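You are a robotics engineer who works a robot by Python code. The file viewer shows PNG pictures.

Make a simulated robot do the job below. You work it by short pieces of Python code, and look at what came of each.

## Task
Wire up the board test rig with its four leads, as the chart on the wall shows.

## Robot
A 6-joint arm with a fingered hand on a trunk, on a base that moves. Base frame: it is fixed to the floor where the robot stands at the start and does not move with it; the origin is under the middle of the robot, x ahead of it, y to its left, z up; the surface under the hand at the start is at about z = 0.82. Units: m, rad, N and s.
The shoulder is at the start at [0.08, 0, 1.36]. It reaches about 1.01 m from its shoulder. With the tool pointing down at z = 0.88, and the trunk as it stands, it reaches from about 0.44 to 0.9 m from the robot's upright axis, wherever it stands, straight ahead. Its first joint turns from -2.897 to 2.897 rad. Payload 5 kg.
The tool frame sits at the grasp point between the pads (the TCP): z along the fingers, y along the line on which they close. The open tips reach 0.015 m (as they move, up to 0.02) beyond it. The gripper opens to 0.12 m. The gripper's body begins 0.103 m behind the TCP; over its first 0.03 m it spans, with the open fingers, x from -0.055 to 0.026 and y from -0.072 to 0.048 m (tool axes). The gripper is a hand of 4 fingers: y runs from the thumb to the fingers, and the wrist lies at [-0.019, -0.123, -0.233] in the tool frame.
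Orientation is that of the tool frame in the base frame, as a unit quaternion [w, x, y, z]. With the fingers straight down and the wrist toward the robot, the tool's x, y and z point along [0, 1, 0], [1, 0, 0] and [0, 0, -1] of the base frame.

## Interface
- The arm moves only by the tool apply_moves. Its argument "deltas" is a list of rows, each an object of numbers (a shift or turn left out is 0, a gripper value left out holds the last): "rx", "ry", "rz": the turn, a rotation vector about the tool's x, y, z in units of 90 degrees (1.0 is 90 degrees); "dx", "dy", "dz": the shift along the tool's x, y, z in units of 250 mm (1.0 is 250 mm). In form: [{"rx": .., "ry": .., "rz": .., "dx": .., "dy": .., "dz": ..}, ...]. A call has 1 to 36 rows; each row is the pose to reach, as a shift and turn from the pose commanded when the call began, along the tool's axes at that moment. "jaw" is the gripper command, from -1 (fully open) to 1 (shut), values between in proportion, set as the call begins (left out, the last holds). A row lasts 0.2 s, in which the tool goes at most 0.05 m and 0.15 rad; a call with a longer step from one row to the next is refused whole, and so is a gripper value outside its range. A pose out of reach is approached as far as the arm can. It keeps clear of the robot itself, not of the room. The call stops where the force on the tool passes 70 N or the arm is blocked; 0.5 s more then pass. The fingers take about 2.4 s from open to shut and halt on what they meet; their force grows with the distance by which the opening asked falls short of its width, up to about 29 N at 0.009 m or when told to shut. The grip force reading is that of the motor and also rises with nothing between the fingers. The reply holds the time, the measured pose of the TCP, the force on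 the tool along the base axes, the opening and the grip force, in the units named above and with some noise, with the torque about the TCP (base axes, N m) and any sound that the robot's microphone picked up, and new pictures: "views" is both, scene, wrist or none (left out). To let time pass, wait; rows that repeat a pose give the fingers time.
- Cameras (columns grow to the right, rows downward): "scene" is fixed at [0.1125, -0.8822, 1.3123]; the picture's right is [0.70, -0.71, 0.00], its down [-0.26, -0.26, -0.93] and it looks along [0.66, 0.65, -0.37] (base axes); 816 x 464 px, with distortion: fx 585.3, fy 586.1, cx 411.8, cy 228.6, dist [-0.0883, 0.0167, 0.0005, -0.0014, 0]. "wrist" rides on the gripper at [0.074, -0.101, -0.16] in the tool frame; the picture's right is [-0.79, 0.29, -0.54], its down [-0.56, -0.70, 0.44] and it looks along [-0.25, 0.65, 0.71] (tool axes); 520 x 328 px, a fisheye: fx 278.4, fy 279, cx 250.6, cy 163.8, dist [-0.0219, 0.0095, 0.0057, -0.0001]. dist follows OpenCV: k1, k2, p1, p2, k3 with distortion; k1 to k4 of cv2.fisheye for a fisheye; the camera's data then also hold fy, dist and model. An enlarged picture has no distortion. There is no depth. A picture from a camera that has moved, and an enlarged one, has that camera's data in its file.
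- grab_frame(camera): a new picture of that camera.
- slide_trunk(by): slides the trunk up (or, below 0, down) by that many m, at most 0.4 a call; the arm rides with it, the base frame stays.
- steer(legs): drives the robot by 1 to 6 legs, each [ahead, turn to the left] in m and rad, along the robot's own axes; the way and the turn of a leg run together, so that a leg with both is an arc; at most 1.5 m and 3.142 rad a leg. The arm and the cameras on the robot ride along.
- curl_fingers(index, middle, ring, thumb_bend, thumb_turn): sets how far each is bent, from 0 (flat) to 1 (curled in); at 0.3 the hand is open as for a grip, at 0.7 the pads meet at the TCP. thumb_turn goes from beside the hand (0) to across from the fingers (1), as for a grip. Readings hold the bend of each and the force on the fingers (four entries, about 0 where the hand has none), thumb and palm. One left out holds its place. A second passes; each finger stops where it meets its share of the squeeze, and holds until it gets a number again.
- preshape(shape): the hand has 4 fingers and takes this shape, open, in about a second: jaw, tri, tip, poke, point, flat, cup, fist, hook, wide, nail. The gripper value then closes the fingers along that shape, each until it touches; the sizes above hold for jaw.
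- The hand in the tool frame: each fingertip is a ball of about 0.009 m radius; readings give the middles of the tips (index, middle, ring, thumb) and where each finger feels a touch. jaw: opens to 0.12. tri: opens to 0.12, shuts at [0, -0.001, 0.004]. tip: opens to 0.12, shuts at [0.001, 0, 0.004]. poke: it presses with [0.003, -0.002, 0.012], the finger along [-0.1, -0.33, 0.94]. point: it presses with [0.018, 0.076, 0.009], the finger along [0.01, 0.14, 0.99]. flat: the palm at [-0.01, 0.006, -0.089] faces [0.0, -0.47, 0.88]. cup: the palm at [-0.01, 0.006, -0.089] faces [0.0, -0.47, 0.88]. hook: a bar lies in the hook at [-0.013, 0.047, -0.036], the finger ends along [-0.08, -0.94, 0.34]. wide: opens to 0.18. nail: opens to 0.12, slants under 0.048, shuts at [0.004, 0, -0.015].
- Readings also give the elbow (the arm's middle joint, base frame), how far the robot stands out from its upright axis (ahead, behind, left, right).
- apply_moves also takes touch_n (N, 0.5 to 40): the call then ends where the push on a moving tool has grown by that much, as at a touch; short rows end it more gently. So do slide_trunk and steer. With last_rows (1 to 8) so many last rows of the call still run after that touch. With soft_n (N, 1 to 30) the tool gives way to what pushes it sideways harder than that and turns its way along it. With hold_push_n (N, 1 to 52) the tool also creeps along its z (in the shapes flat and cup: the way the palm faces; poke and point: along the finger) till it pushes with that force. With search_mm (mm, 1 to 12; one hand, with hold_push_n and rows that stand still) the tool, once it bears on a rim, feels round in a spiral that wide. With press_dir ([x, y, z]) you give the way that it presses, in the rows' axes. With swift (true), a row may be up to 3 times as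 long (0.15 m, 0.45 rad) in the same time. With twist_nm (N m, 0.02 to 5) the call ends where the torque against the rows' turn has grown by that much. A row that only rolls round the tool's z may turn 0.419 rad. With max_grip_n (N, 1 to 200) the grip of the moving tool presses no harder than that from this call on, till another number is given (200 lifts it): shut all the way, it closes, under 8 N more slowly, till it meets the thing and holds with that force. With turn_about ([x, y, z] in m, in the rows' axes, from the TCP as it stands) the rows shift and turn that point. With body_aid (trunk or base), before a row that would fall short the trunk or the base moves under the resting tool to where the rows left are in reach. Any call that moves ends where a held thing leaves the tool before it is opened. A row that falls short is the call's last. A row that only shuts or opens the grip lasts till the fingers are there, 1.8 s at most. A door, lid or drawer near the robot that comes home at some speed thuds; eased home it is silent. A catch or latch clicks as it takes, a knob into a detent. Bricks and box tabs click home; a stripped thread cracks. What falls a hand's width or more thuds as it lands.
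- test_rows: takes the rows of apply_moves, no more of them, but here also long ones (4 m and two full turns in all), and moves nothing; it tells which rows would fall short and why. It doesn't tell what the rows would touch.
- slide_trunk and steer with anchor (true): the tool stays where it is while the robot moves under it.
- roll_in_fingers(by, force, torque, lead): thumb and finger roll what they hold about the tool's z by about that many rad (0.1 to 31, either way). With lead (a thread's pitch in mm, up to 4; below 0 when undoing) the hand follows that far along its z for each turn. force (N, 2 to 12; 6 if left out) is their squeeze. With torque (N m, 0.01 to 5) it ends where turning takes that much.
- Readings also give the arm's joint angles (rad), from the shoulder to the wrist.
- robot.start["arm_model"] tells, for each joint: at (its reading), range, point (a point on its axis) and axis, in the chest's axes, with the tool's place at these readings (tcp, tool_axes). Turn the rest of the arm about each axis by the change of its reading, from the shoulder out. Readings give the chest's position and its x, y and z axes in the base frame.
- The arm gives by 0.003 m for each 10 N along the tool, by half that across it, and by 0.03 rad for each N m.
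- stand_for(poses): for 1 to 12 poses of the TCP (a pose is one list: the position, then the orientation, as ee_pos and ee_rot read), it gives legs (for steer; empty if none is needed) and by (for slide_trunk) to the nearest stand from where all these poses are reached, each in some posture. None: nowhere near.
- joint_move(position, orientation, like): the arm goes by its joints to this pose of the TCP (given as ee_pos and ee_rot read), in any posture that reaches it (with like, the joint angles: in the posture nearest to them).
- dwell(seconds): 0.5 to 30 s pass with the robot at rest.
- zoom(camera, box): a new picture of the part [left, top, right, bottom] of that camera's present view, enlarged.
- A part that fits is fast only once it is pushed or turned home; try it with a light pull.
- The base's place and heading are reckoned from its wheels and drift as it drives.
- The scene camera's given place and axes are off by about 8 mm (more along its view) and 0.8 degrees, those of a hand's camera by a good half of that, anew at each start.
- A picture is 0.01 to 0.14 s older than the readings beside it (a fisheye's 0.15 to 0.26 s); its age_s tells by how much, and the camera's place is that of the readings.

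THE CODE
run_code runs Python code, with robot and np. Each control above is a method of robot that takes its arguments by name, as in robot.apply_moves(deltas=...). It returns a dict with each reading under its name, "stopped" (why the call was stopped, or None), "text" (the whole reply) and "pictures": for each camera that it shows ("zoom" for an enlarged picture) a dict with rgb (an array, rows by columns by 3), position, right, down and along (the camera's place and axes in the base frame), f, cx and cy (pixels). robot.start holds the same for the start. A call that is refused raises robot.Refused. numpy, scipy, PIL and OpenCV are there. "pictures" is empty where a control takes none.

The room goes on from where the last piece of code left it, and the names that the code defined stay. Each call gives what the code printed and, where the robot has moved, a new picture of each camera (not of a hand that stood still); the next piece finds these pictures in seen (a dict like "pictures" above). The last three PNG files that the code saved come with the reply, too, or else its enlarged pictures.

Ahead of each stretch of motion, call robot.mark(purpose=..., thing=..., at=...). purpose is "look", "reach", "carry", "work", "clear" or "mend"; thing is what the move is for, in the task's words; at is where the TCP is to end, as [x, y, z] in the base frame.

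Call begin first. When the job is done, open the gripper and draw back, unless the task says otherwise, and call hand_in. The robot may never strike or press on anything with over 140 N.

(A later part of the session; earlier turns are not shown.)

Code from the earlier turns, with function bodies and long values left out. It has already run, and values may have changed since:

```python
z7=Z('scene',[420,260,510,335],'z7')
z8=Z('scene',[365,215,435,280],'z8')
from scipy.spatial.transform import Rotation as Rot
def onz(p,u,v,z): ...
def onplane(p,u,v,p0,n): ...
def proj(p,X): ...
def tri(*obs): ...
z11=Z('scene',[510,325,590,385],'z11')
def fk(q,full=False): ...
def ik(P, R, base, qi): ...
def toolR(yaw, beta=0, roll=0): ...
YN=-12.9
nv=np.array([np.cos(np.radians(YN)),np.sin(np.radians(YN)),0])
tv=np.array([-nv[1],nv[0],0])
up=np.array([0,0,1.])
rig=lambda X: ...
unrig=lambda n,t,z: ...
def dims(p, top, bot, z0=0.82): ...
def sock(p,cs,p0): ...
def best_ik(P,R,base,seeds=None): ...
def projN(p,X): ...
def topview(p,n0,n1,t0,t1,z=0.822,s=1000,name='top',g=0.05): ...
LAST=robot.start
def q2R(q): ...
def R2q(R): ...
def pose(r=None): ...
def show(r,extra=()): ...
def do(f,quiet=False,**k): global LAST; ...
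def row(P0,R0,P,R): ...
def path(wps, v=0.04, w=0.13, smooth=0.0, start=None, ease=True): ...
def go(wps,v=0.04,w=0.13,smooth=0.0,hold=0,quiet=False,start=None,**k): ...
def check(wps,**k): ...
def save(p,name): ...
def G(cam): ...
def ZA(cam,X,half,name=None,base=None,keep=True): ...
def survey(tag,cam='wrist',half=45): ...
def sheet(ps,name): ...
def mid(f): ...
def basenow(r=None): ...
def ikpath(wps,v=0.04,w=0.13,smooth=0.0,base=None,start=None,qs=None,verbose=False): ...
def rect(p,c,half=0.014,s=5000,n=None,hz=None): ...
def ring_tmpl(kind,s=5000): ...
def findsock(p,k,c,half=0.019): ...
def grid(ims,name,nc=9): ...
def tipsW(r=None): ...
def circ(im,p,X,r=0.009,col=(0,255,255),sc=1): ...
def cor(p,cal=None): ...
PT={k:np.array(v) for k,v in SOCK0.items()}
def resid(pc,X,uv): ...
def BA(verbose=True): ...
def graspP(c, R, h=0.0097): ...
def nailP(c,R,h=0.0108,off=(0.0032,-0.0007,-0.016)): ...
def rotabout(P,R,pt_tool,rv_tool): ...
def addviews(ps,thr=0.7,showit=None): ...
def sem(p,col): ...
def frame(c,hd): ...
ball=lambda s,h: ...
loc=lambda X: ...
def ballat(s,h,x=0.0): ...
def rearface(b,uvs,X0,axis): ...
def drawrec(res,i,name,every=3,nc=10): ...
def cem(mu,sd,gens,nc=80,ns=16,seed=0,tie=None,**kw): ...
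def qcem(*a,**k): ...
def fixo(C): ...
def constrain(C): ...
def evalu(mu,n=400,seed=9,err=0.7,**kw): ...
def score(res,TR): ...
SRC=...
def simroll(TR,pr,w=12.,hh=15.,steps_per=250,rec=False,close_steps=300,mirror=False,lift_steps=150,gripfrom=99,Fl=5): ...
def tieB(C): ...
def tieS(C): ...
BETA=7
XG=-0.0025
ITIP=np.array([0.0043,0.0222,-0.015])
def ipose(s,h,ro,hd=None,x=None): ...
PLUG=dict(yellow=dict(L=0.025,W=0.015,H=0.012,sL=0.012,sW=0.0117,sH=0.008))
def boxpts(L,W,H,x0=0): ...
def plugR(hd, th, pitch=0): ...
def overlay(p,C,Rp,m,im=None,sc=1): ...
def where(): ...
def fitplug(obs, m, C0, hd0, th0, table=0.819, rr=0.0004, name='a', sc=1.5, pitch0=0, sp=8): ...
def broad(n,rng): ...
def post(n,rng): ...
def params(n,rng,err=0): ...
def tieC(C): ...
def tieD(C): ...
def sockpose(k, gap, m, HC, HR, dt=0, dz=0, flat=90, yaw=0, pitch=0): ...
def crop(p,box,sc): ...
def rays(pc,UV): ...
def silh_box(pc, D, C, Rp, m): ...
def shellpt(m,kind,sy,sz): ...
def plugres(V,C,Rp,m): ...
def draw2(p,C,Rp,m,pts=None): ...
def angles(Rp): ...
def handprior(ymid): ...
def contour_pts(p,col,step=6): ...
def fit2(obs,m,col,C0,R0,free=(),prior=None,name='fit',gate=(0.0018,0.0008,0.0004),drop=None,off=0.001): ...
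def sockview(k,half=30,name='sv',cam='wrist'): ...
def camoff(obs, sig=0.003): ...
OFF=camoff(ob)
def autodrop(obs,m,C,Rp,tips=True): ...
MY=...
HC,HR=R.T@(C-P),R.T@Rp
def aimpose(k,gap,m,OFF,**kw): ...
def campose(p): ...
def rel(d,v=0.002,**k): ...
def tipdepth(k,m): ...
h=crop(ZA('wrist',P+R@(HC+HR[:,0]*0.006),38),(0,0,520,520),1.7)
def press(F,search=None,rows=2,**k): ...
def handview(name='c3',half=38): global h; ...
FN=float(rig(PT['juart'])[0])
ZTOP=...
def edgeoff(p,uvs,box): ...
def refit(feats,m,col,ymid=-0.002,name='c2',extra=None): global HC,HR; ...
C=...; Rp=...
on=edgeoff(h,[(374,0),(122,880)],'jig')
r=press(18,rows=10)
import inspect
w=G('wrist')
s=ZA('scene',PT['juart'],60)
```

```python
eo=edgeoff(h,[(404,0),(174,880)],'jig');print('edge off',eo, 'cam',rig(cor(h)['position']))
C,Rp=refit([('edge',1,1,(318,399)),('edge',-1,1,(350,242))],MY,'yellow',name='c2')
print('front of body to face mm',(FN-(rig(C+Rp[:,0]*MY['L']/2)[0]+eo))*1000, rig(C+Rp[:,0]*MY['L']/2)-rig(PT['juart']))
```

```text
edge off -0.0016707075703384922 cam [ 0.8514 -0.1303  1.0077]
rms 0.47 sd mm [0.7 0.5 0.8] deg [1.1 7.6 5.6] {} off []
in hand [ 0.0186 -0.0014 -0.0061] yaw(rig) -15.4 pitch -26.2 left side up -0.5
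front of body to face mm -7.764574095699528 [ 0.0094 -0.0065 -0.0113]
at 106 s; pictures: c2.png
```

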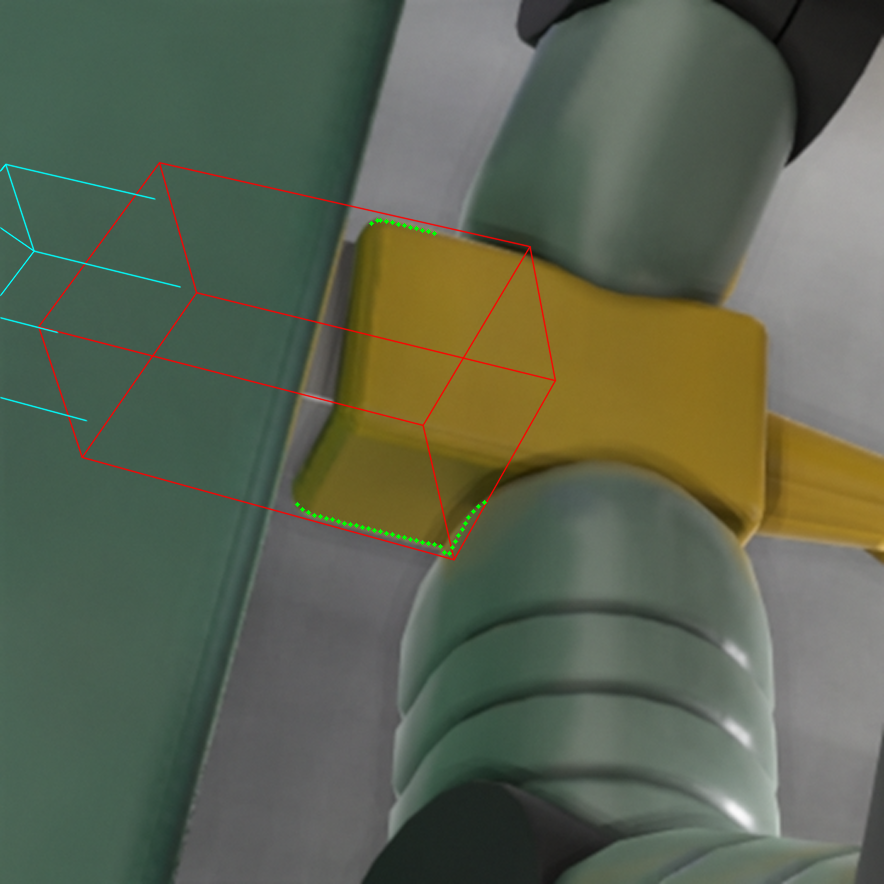

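```python
pc=cor(h)
for nm,uv in dict(fr=(362,222),fl=(340,412),rr=(768,318),rl=(765,520)).items(): print(nm,((rig(onz(pc,*uv,0.8573+0.0055))-rig(PT['juart'])+[eo,0,0])*1000).round(1))
print('bottom left front',((rig(onz(pc,292,500,0.8573-0.0055))-rig(PT['juart'])+[eo,0,0])*1000).round(1))
for uv in [(404,0),(340,235),(300,400),(174,880)]: print(rig(onz(pc,*uv,ZTOP['jig']-0.001)))
```

```text
fr [-3.9 -5.7  5.7]
fl [-5.3  7.3  5.7]
rr [-28.9  -8.1   5.7]
rl [-30.3   5.6   5.7]
bottom left front [-5.   6.7 -5.3]
[ 0.8412 -0.2285  0.8955]
[ 0.8413 -0.214   0.8955]
[ 0.8412 -0.205   0.8955]
[ 0.8412 -0.1826  0.8955]
at 106 s; pictures: none, as the robot has not moved
```

```python
P,R=pose();HC=R.T@(PT['juart']-nv*0.0174-nv*eo+tv*0.001-P);HR=R.T@plugR(YN+4.7,90,1)
def pinchc():
    P,R=pose();f=np.array(LAST['fingertips']);return P+R@((f[0]+f[3])/2)
def turnpress(F,yaw=0,pitch=0,d=(0,0,0),c=None,hold=4,w=0.02,**k):
    P,R=pose();c=pinchc() if c is None else c
    Q=Rot.from_rotvec(up*np.radians(yaw)-tv*np.radians(pitch)).as_matrix()
    r=go([(c+Q@(P-c)+unrig(*d),Q@R)],v=0.002,w=w,hold=hold,hold_push_n=F,press_dir=[float(x) for x in R.T@nv],**k)
    print('moved',((rig(pose()[0])-rig(P))*1000).round(1),r['finger forces'],r['fingertips'][::3],r['touch']);return r
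robot.mark(purpose='work',thing='yellow lead plug in JIG UART',at=[float(x) for x in P+nv*0.0045])
turnpress(16,yaw=-9,d=(0,0.0012,0))
handview('c3')
```

```text
t 109.0 stop None rig [ 0.8254 -0.2345  0.8415] F(rig) [-15.6   1.3   1.7] M [-0.05, -0.21, 0.01] open 0.0078 grip 22.3 q [0.367, 0.967, 0.0, 0.698, -0.738, -1.461, 1.796]
   > mean force: [-12.94, 3.52, 1.01]
   > touch: [[0.0048, 0.0066, -0.0165], -, -, [0.0013, -0.0079, -0.0164]]
   > joints allow a turn about the tool's z of: [0.175, -2.793]
   > heard: snap
moved [5.  1.6 0.7] [21.4, 0.0, 0.1, 0.1, 25.2, 0.1] [[0.0076, 0.0119, -0.0148], [0.0003, -0.0149, -0.0186]] [[0.0048, 0.0066, -0.0165], None, None, [0.0013, -0.0079, -0.0164]]
at 109 s; pictures: scene, wrist, c3.png
```

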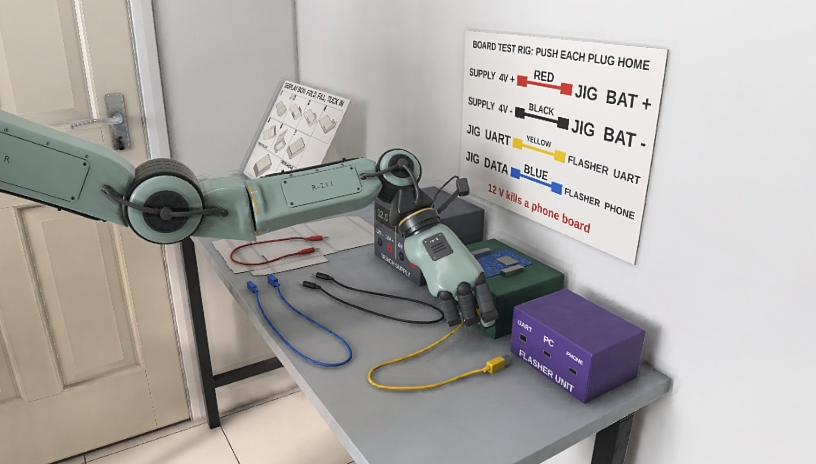

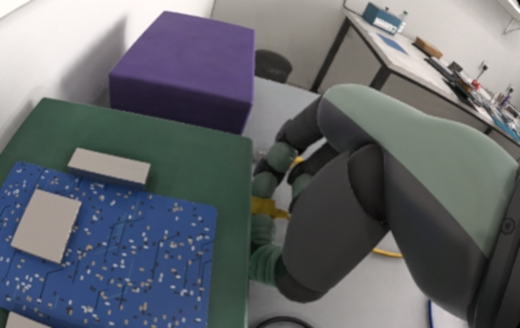

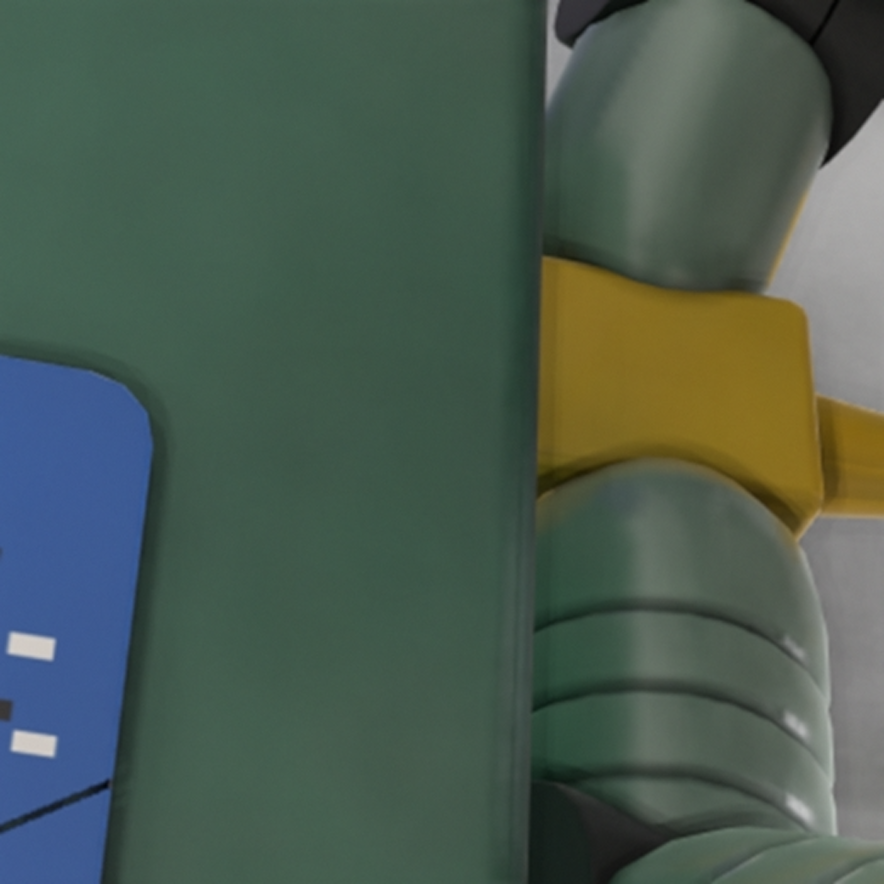

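```python
pc=cor(h);eo=edgeoff(h,[(546,20),(528,860)],'jig');print('eo',eo)
for nm,uv in dict(rr=(808,305),rl=(822,500)).items(): print(nm,((rig(onz(pc,*uv,0.8573+0.0055))-rig(PT['juart'])+[eo,0,0])*1000).round(1))
def pull(F=2.5,rows=5):
    P,R=pose();r=do(robot.apply_moves,deltas=[{}]*rows,hold_push_n=F,press_dir=[float(x) for x in -R.T@nv])
    print('moved',((rig(pose()[0])-rig(P))*1000).round(1),r['fingertips'][::3]);return r
pull(2.5,5)
handview('c3')
```

```text
eo 0.00015563743490909498
rr [-25.8  -6.9   5.7]
rl [-26.2   6.5   5.7]
t 110.2 stop None rig [ 0.8209 -0.2333  0.8418] F(rig) [ 3.2 -0.2  0.1] M [0.06, 0.06, 0.05] open 0.0071 grip 22.0 q [0.367, 0.937, 0.0, 0.768, -0.735, -1.485, 1.765]
   > mean force: [-0.02, 0.08, 0.2]
   > touch: [[0.0065, 0.0059, -0.0143], -, -, [0.0042, -0.0091, -0.0154]]
   > joints allow a turn about the tool's z of: [0.175, -2.967]
moved [-4.5  1.1  0.3] [[0.0061, 0.0103, -0.0146], [0.0029, -0.0164, -0.0173]]
at 110 s; pictures: scene, wrist, c3.png
```

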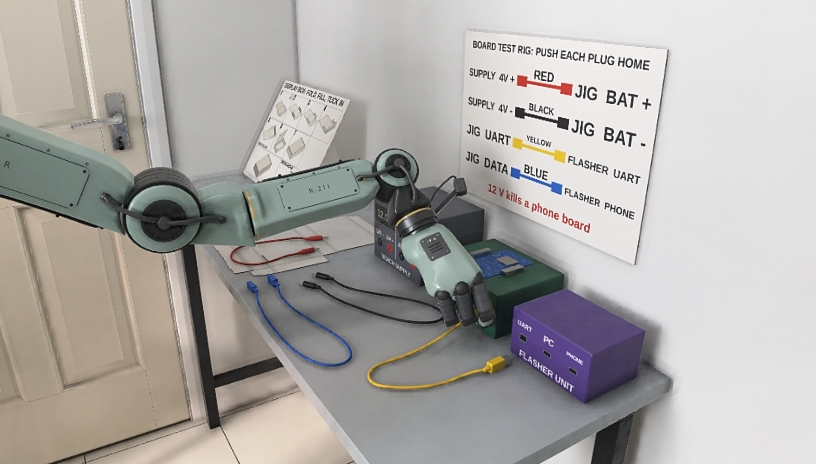

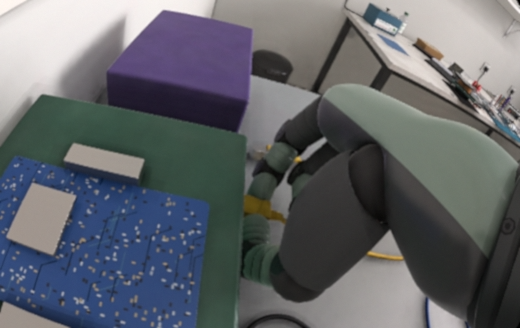

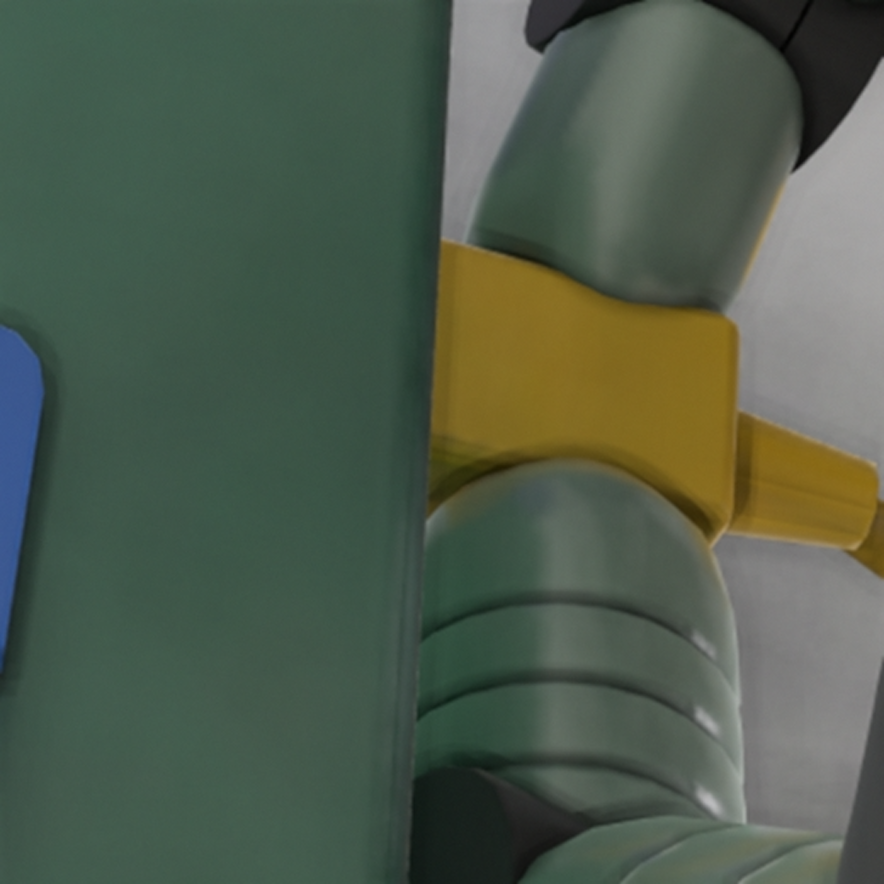

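```python
pc=cor(h);eo=edgeoff(h,[(450,20),(408,860)],'jig');print('eo',eo)
for nm,uv in dict(rr=(738,322),rl=(733,520)).items(): print(nm,((rig(onz(pc,*uv,0.8573+0.0055))-rig(PT['juart'])+[eo,0,0])*1000).round(1))
print(MY,PLUG,XG,BETA,ITIP)
y2=crop(ZA('scene',np.array([0.6996,-0.4804,0.827]),24),(0,0,816,459),1.3);save(y2,'y2')
topview(cor(G('scene')),0.54,0.9,-0.48,0.0,s=1800,name='top')
```

```text
eo -0.0003339223221699994
rr [-26.6  -3.6   5.7]
rl [-26.   10.1   5.7]
{'L': np.float64(0.025731096730087853), 'W': np.float64(0.014689390035956198), 'H': np.float64(0.011624119389923379), 'r': 0.001, 'sW': np.float64(0.011944149966378418), 'sH': np.float64(0.007857723963853305), 'sS': np.float64(0.011242988564284469), 'sL': np.float64(0.013236720507127204), 'cW': np.float64(0.0005466580041628783), 'cH': np.float64(0.002410756750230508)} {'yellow': {'L': 0.025, 'W': 0.015, 'H': 0.012, 'sL': 0.013, 'sW': 0.0117, 'sH': 0.008}} -0.0025 7 [ 0.0043  0.0222 -0.015 ]
at 110 s; pictures: y2.png, top.png
```

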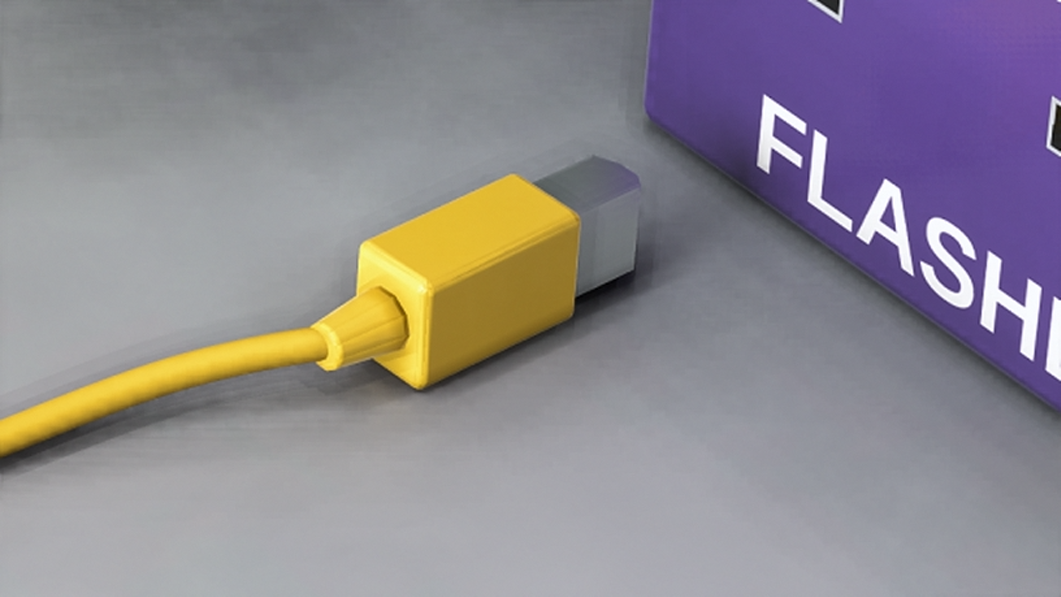

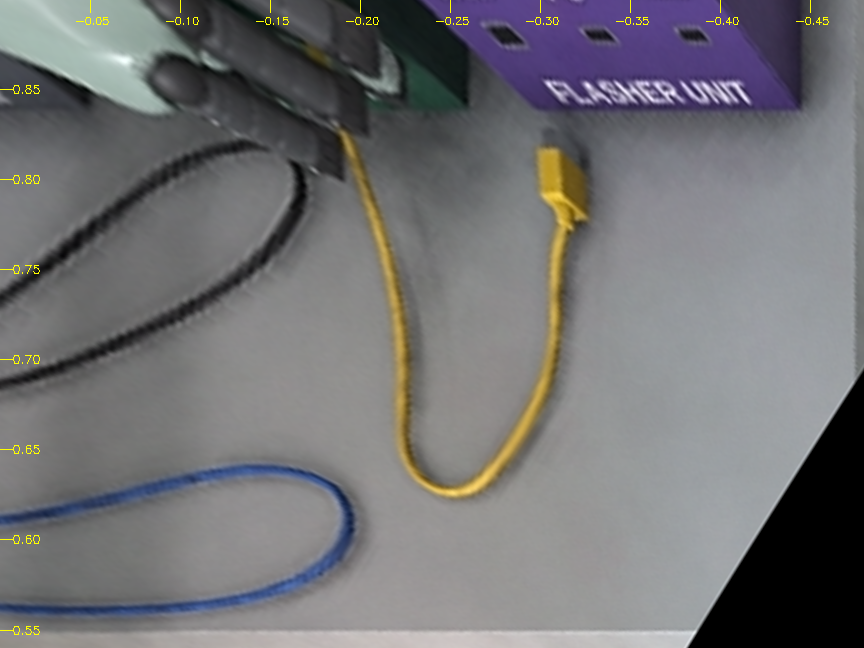

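```python
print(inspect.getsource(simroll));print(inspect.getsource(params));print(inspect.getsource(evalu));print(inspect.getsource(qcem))
C,Rp,x=fitplug([(y2,[((-1,1,-1),(361,246)),((-1,1,1),(429,287)),((-1,-1,1),(423,388)),((1,1,-1),(516,176)),((1,1,1),(578,219)),((1,-1,1),(572,316))])],MY,np.array([0.7,-0.485,0.827]),0,0,name='a',sc=1)
print(C,rig(C),angles(Rp))
C,Rp,_=fit2([(y2,[])],MY,'yellow',C,Rp,prior=lambda C,Rp,m:[(C[2]-0.8265)/0.0003,Rp[2,0]/0.02],name='fit')
print(C,rig(C),angles(Rp),Rp[:,1])
```

```text
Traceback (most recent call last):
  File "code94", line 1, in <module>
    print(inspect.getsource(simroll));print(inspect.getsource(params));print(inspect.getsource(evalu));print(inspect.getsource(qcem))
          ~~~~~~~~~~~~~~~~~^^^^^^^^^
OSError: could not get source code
at 110 s; pictures: none, as the robot has not moved
```

```python
print(SRC[:6000])
C,Rp,x=fitplug([(y2,[((-1,1,-1),(361,246)),((-1,1,1),(429,287)),((-1,-1,1),(423,388)),((1,1,-1),(516,176)),((1,1,1),(578,219)),((1,-1,1),(572,316))])],MY,np.array([0.7,-0.485,0.827]),0,0,name='a',sc=1)
print(C,rig(C),angles(Rp))
C,Rp,_=fit2([(y2,[])],MY,'yellow',C,Rp,prior=lambda C,Rp,m:[(C[2]-0.8265)/0.0003,Rp[2,0]/0.02],name='fit')
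print(C,rig(C),angles(Rp),Rp[:,1])
```

```text
loc [-10.4 -58.1   6.2] hd -8.2 th 1.2 pitch -1.0 rms 0.55
[ 0.7021 -0.4877  0.8262] [ 0.7932 -0.3186  0.8262] yaw(rig) 4.7 pitch -1.0 left side up 88.5
rms 0.34 sd mm [0.4 0.3 0.3] deg [0.9 0.4 0.4] {} off []
[ 0.7018 -0.4875  0.8264] [ 0.793  -0.3185  0.8264] yaw(rig) 4.5 pitch -0.5 left side up 89.1 [ 0.0058 -0.0147  0.9999]
at 110 s; pictures: a.png, fit.png
```

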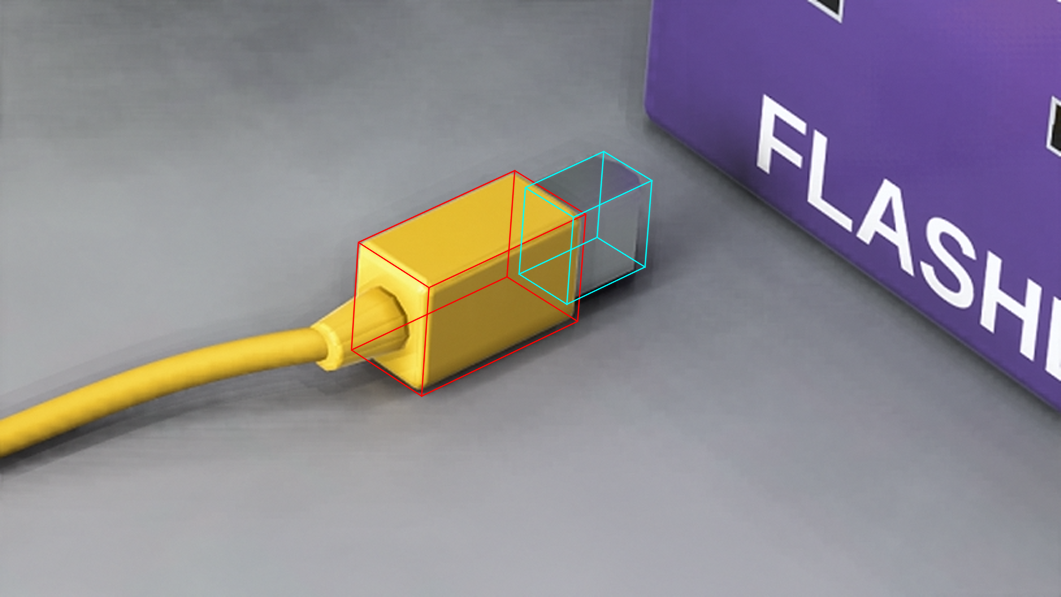

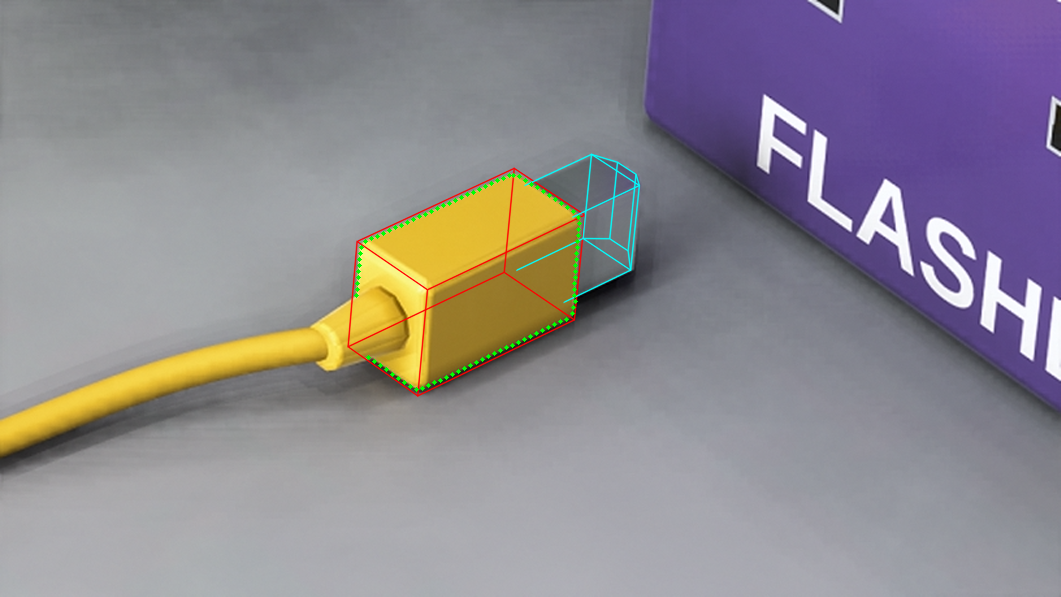

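```python
cY2=C.copy();hY2=YN+4.5
c0,ax,lf=frame(cY2,hY2)
P,R=pose()
Pa,Ra=ipose(-17,30,0)
wps=[(P+up*0.028-nv*0.008,R),(Pa+up*0.032+tv*0.02,Ra),(Pa,Ra)]
ikpath(wps+[ipose(-17,8,0),ipose(15,8,1)])
robot.mark(purpose='clear',thing='yellow lead plug in JIG UART',at=[float(x) for x in wps[0][0]])
do(robot.apply_moves,deltas=[{}]*2,jaw=0.585)
robot.mark(purpose='reach',thing='other plug of the yellow lead',at=[float(x) for x in ipose(-17,8.5,0)[0]])
go(wps,v=0.02,w=0.07,smooth=0.6);where()
h=crop(ZA('wrist',cY2,42),(0,0,520,520),1.7);save(h,'c3')
s=ZA('scene',PT['juart'],50);save(s,'s')
```

```text
rows 8 maxerr 0.0000 qmin [ 0.37  0.86  0.    0.84 -0.73 -1.56  1.18] qmax [ 0.54  0.92  0.    0.97 -0.55 -1.4   1.73] maxstep 0.16
t 111.9 stop None rig [ 0.8187 -0.234   0.8408] F(rig) [0.3 1.  0.4] M [0.01, -0.04, -0.02] open 0.0268 grip 0.0 q [0.368, 0.934, 0.0, 0.771, -0.737, -1.487, 1.766]
   > mean force: [1.31, 0.13, 0.31]
   > joints allow a turn about the tool's z of: [0.175, -2.967]
t 114.5 stop None rig [ 0.7874 -0.3138  0.836 ] F(rig) [-0.1  0.2 -0.3] M [-0.03, -0.02, -0.01] open 0.0263 grip 0.0 q [0.539, 0.913, 0.0, 0.86, -0.559, -1.419, 1.208]
   > joints allow a turn about the tool's z of: [0.349, -2.094]
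index x,s,h [ -2.7 -17.   31.5] ff [0.0, 0.0, 0.0, 0.1, 0.1, 0.0]
at 114 s; pictures: scene, wrist, c3.png, s.png
```

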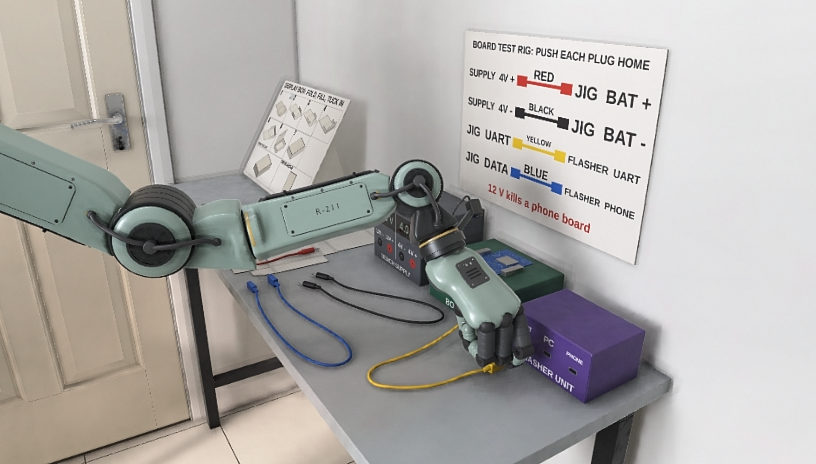

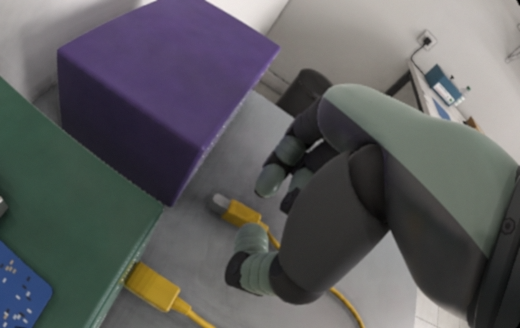

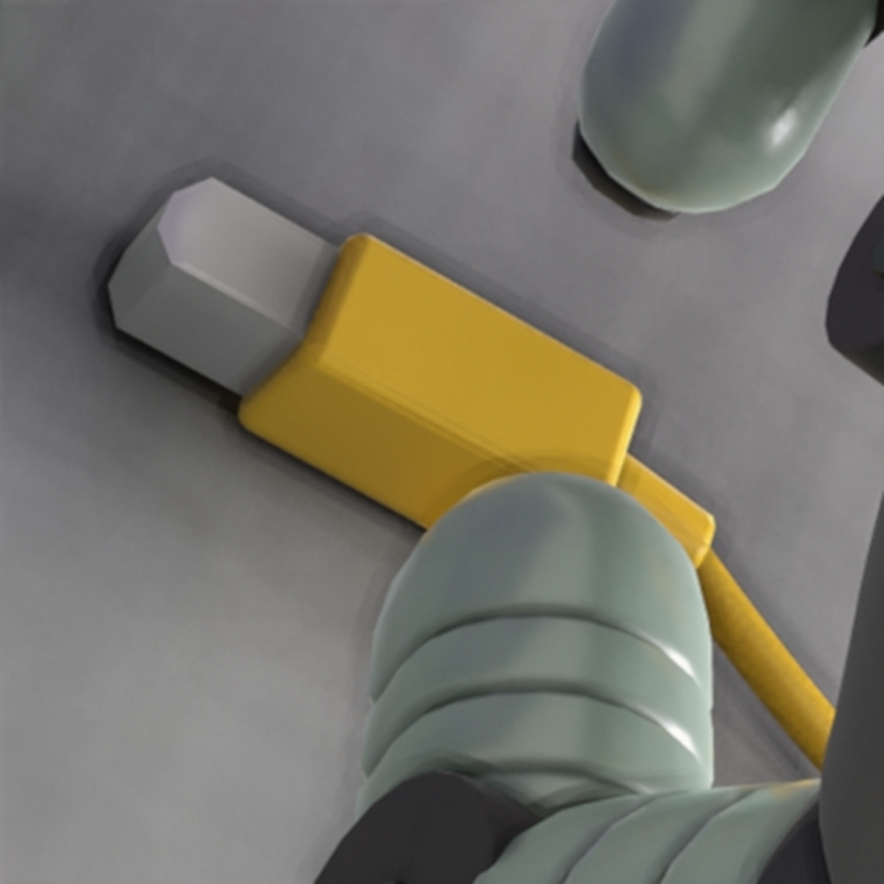

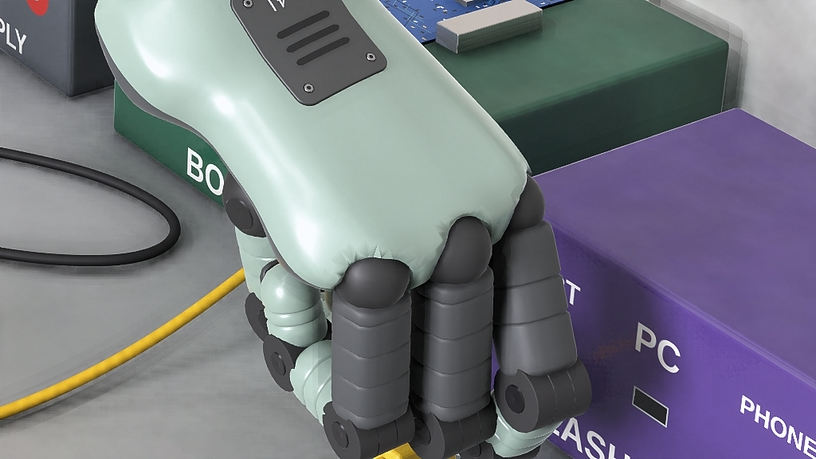

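```python
def tablefit(h,m,col,C,Rp,zc=None,feats=(),name='c2',sz=0.0005,extra=None):
    dr=autodrop([(h,[])],m,C,Rp)
    low=lambda C,Rp:(C+boxpts(m['L'],m['W']-0.0006,m['H']-0.0006)@Rp.T)[:,2].min()
    C,Rp,_=fit2([(h,list(feats))],m,col,C,Rp,name=name,prior=lambda C,Rp,m:[(low(C,Rp)-(zc or 0.8193))/sz,Rp[2,0]/0.04],drop=lambda i,u,v:dr(i,u,v) or (extra and extra(u,v)))
    print('rig',rig(C),'loc',(loc(C)*1000).round(1),angles(Rp),'th %.1f'%np.degrees(np.arctan2(Rp[:,1]@np.cross(up,Rp[:,0]),Rp[2,1])));return C,Rp
C,Rp=tablefit(h,MY,'yellow',cY2,plugR(hY2,0))
j=crop(ZA('wrist',PT['juart']-nv*0.01,42),(0,0,520,520),1.5);save(j,'j')
```

```text
rms 0.30 sd mm [0.4 0.4 0.8] deg [1.  1.1 1.7] {} off []
rig [ 0.793  -0.3187  0.8258] loc [-0.  -0.2  5.8] yaw(rig) 4.2 pitch 0.3 left side up 89.6 th 0.3
at 114 s; pictures: c2.png, j.png
```

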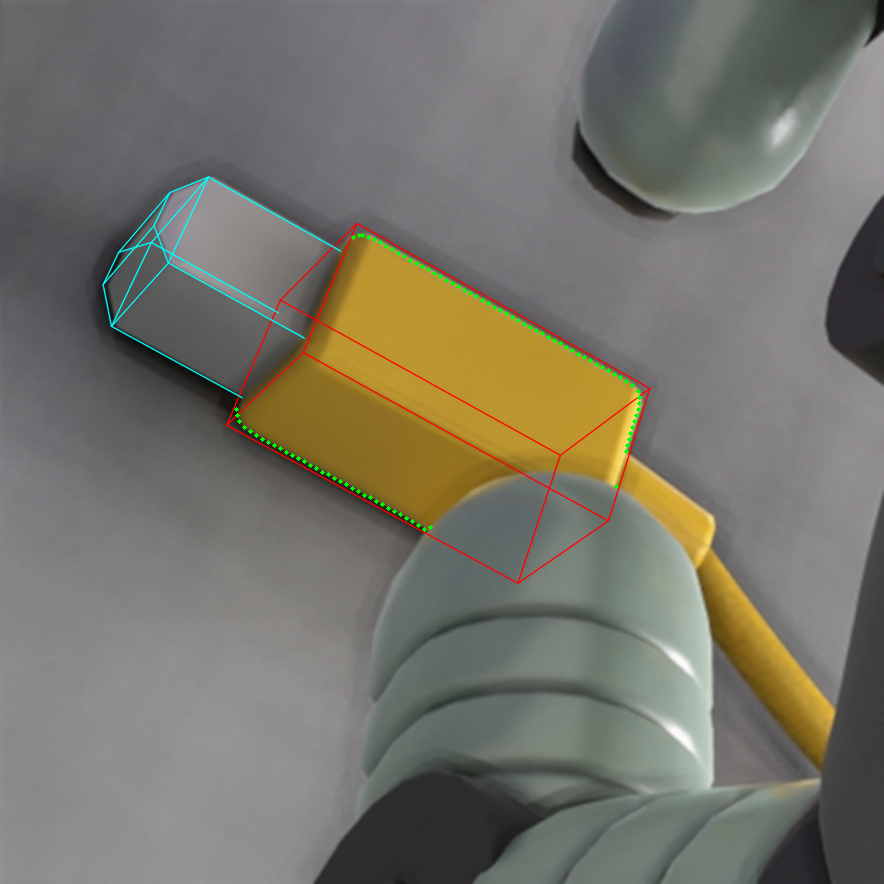

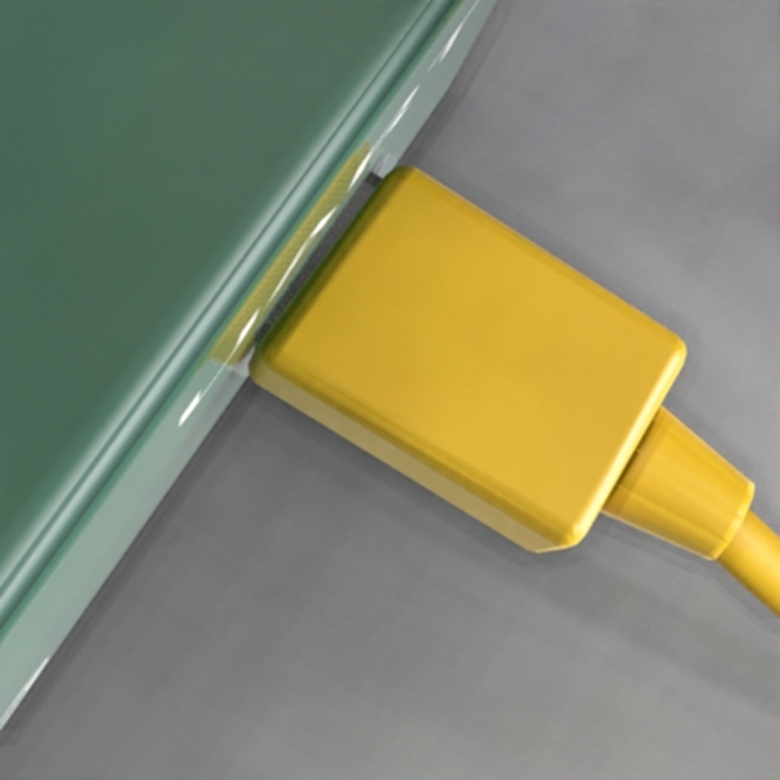

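```python
go([ipose(-17,14,0)],v=0.008,quiet=True)
go([ipose(-17,5,0)],v=0.002,touch_n=2);where();print(LAST['fingertips'][::3])
h=crop(ZA('wrist',cY2,42),(0,0,520,520),1.7)
C,Rp=tablefit(h,MY,'yellow',cY2,plugR(hY2,0))
P,R=campose(h);print('index by camera pose',(loc(P+R@ITIP)*1000).round(1))
```

```text
t 117.1 stop stopped in row 5: the force on the tool changed by as much as was asked; the commanded pose now lies on the row's line, as far along as the tool got rig [ 0.7885 -0.3134  0.8133] F(rig) [0.6 0.6 0.6] M [0.01, 0.06, -0.05] open 0.0263 grip 0.0 q [0.541, 0.906, 0.0, 0.81, -0.557, -1.365, 1.237]
   > touch: [-, -, -, [-0.002, -0.0148, -0.0077]]
   > joints allow a turn about the tool's z of: [0.175, -1.92]
   > stopped in row 5: the force on the tool changed by as much as was asked; the commanded pose now lies on the row's line, as far along as the tool got
index x,s,h [ -1.7 -16.7   8.7] ff [0.1, 0.1, 0.0, 0.0, 0.5, 0.0]
[[0.0041, 0.0219, -0.0145], [0.0017, -0.0223, -0.0173]]
rms 0.37 sd mm [0.2 0.3 0.4] deg [1.1 0.7 1. ] {} off []
rig [ 0.7914 -0.3182  0.8269] loc [-1.5  0.4  6.9] yaw(rig) 4.1 pitch 0.4 left side up 87.9 th -2.1
index by camera pose [ -3. -18.   9.]
at 117 s; pictures: scene, wrist, c2.png
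```

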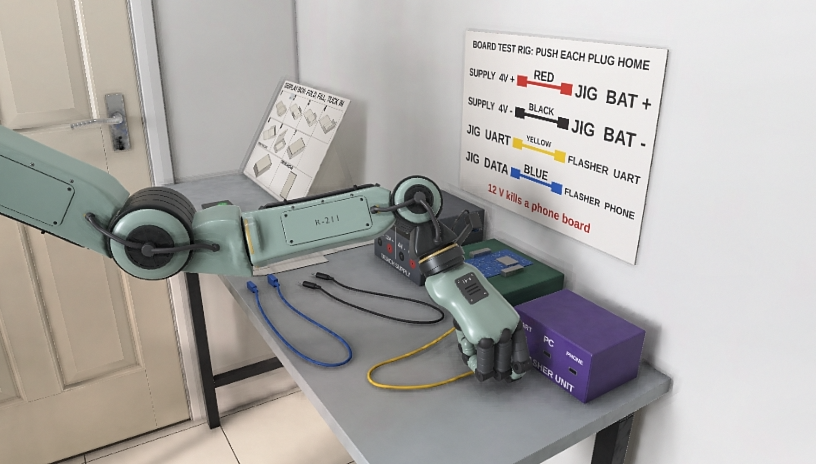

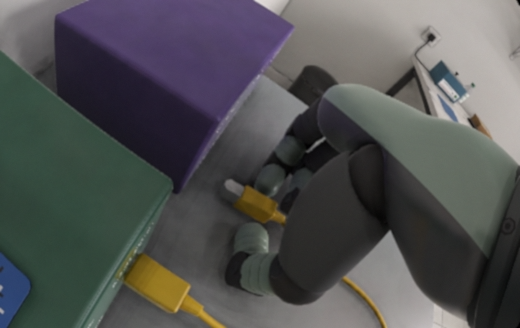

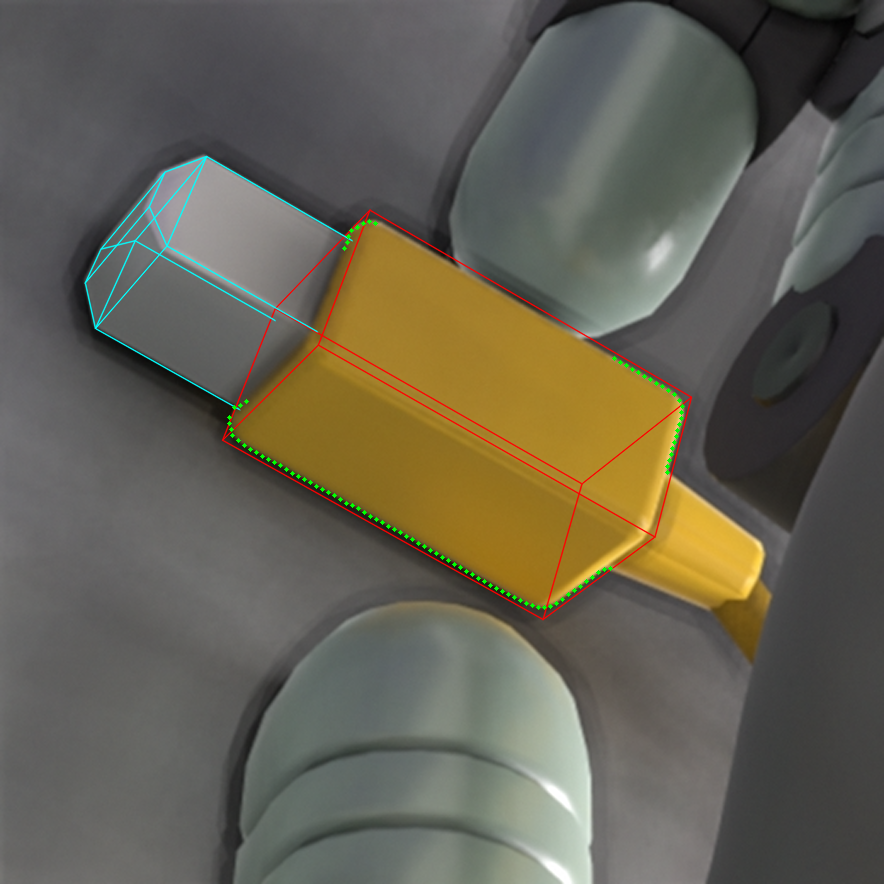

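```python
robot.mark(purpose='work',thing='other plug of the yellow lead (turn it flat)',at=[float(x) for x in ipose(15.3,8,0.8)[0]])
cur=ipose(-18.2,8.6,0,x=-0.0017)
wps=[ipose(-14.6,9.2,0),ipose(-6.1,13.6,0),ipose(2.5,17.4,3)]
go(wps,v=0.0018,w=0.02,start=cur);cur=wps[-1];where()
h=crop(ZA('wrist',cY2+lf*0.012,42),(0,0,520,520),1.7)
C,Rp=tablefit(h,MY,'yellow',cY2+lf*0.014+up*0.002,plugR(hY2+4,55))
P,R=campose(h);print('index by camera pose',(loc(P+R@ITIP)*1000).round(1))
```

```text
t 120.5 stop None rig [ 0.7844 -0.2932  0.8229] F(rig) [-0.6 -0.9  0.9] M [-0.03, -0.01, -0.01] open 0.0262 grip 0.1 q [0.531, 0.894, 0.0, 0.88, -0.51, -1.442, 1.213]
   > joints allow a turn about the tool's z of: [0.349, -2.094]
index x,s,h [-4.1  3.  17.2] ff [0.1, 0.0, 0.0, 0.1, 0.1, 0.1]
rms 1.79 sd mm [0.3 0.5 0.8] deg [0.9 0.6 3.8] {} off []
rig [ 0.7931 -0.3032  0.8332] loc [ 1.3 15.3 13.2] yaw(rig) 8.3 pitch 26.4 left side up 48.0 th 34.0
index by camera pose [-2.9  1.  18.1]
at 121 s; pictures: scene, wrist, c2.png
```

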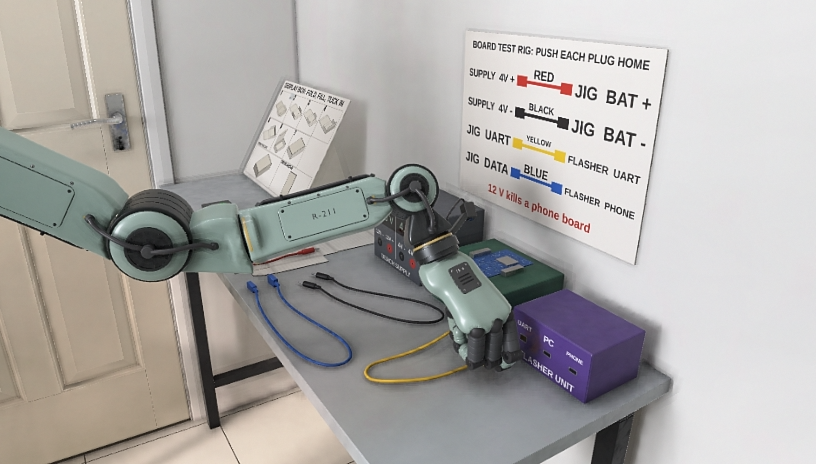

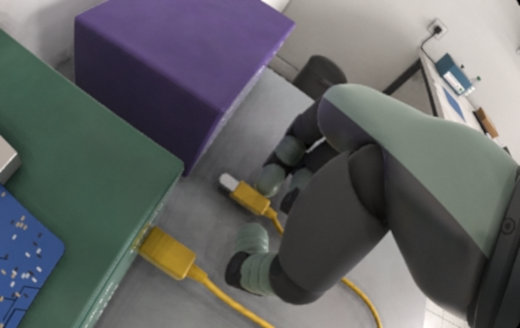

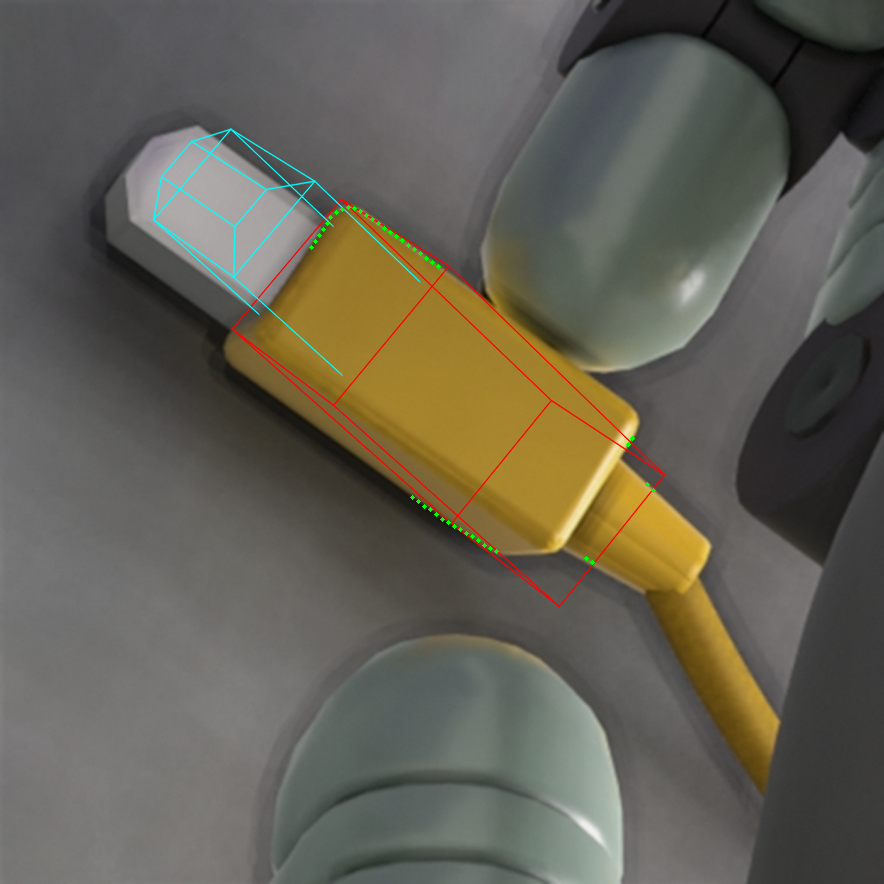

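```python
C,Rp,x=fitplug([(h,[((1,1,1),(345,207)),((1,1,-1),(256,332)),((1,-1,-1),(228,355)),((-1,1,1),(637,418)),((-1,1,-1),(556,547)),((-1,-1,-1),(500,552))])],MY,cY2+lf*0.015,hY2+4,25,name='a',sc=1)
C,Rp=tablefit(h,MY,'yellow',C,Rp)
```

```text
loc [ 1.9 11.8  8.1] hd -16.9 th 21.6 pitch -1.5 rms 0.38
rms 0.43 sd mm [0.2 0.3 0.5] deg [0.5 0.4 1.1] {} off []
rig [ 0.7939 -0.3063  0.8285] loc [ 1.9 12.1  8.5] yaw(rig) -1.6 pitch 1.9 left side up 69.6 th 20.3
at 121 s; pictures: a.png, c2.png
```

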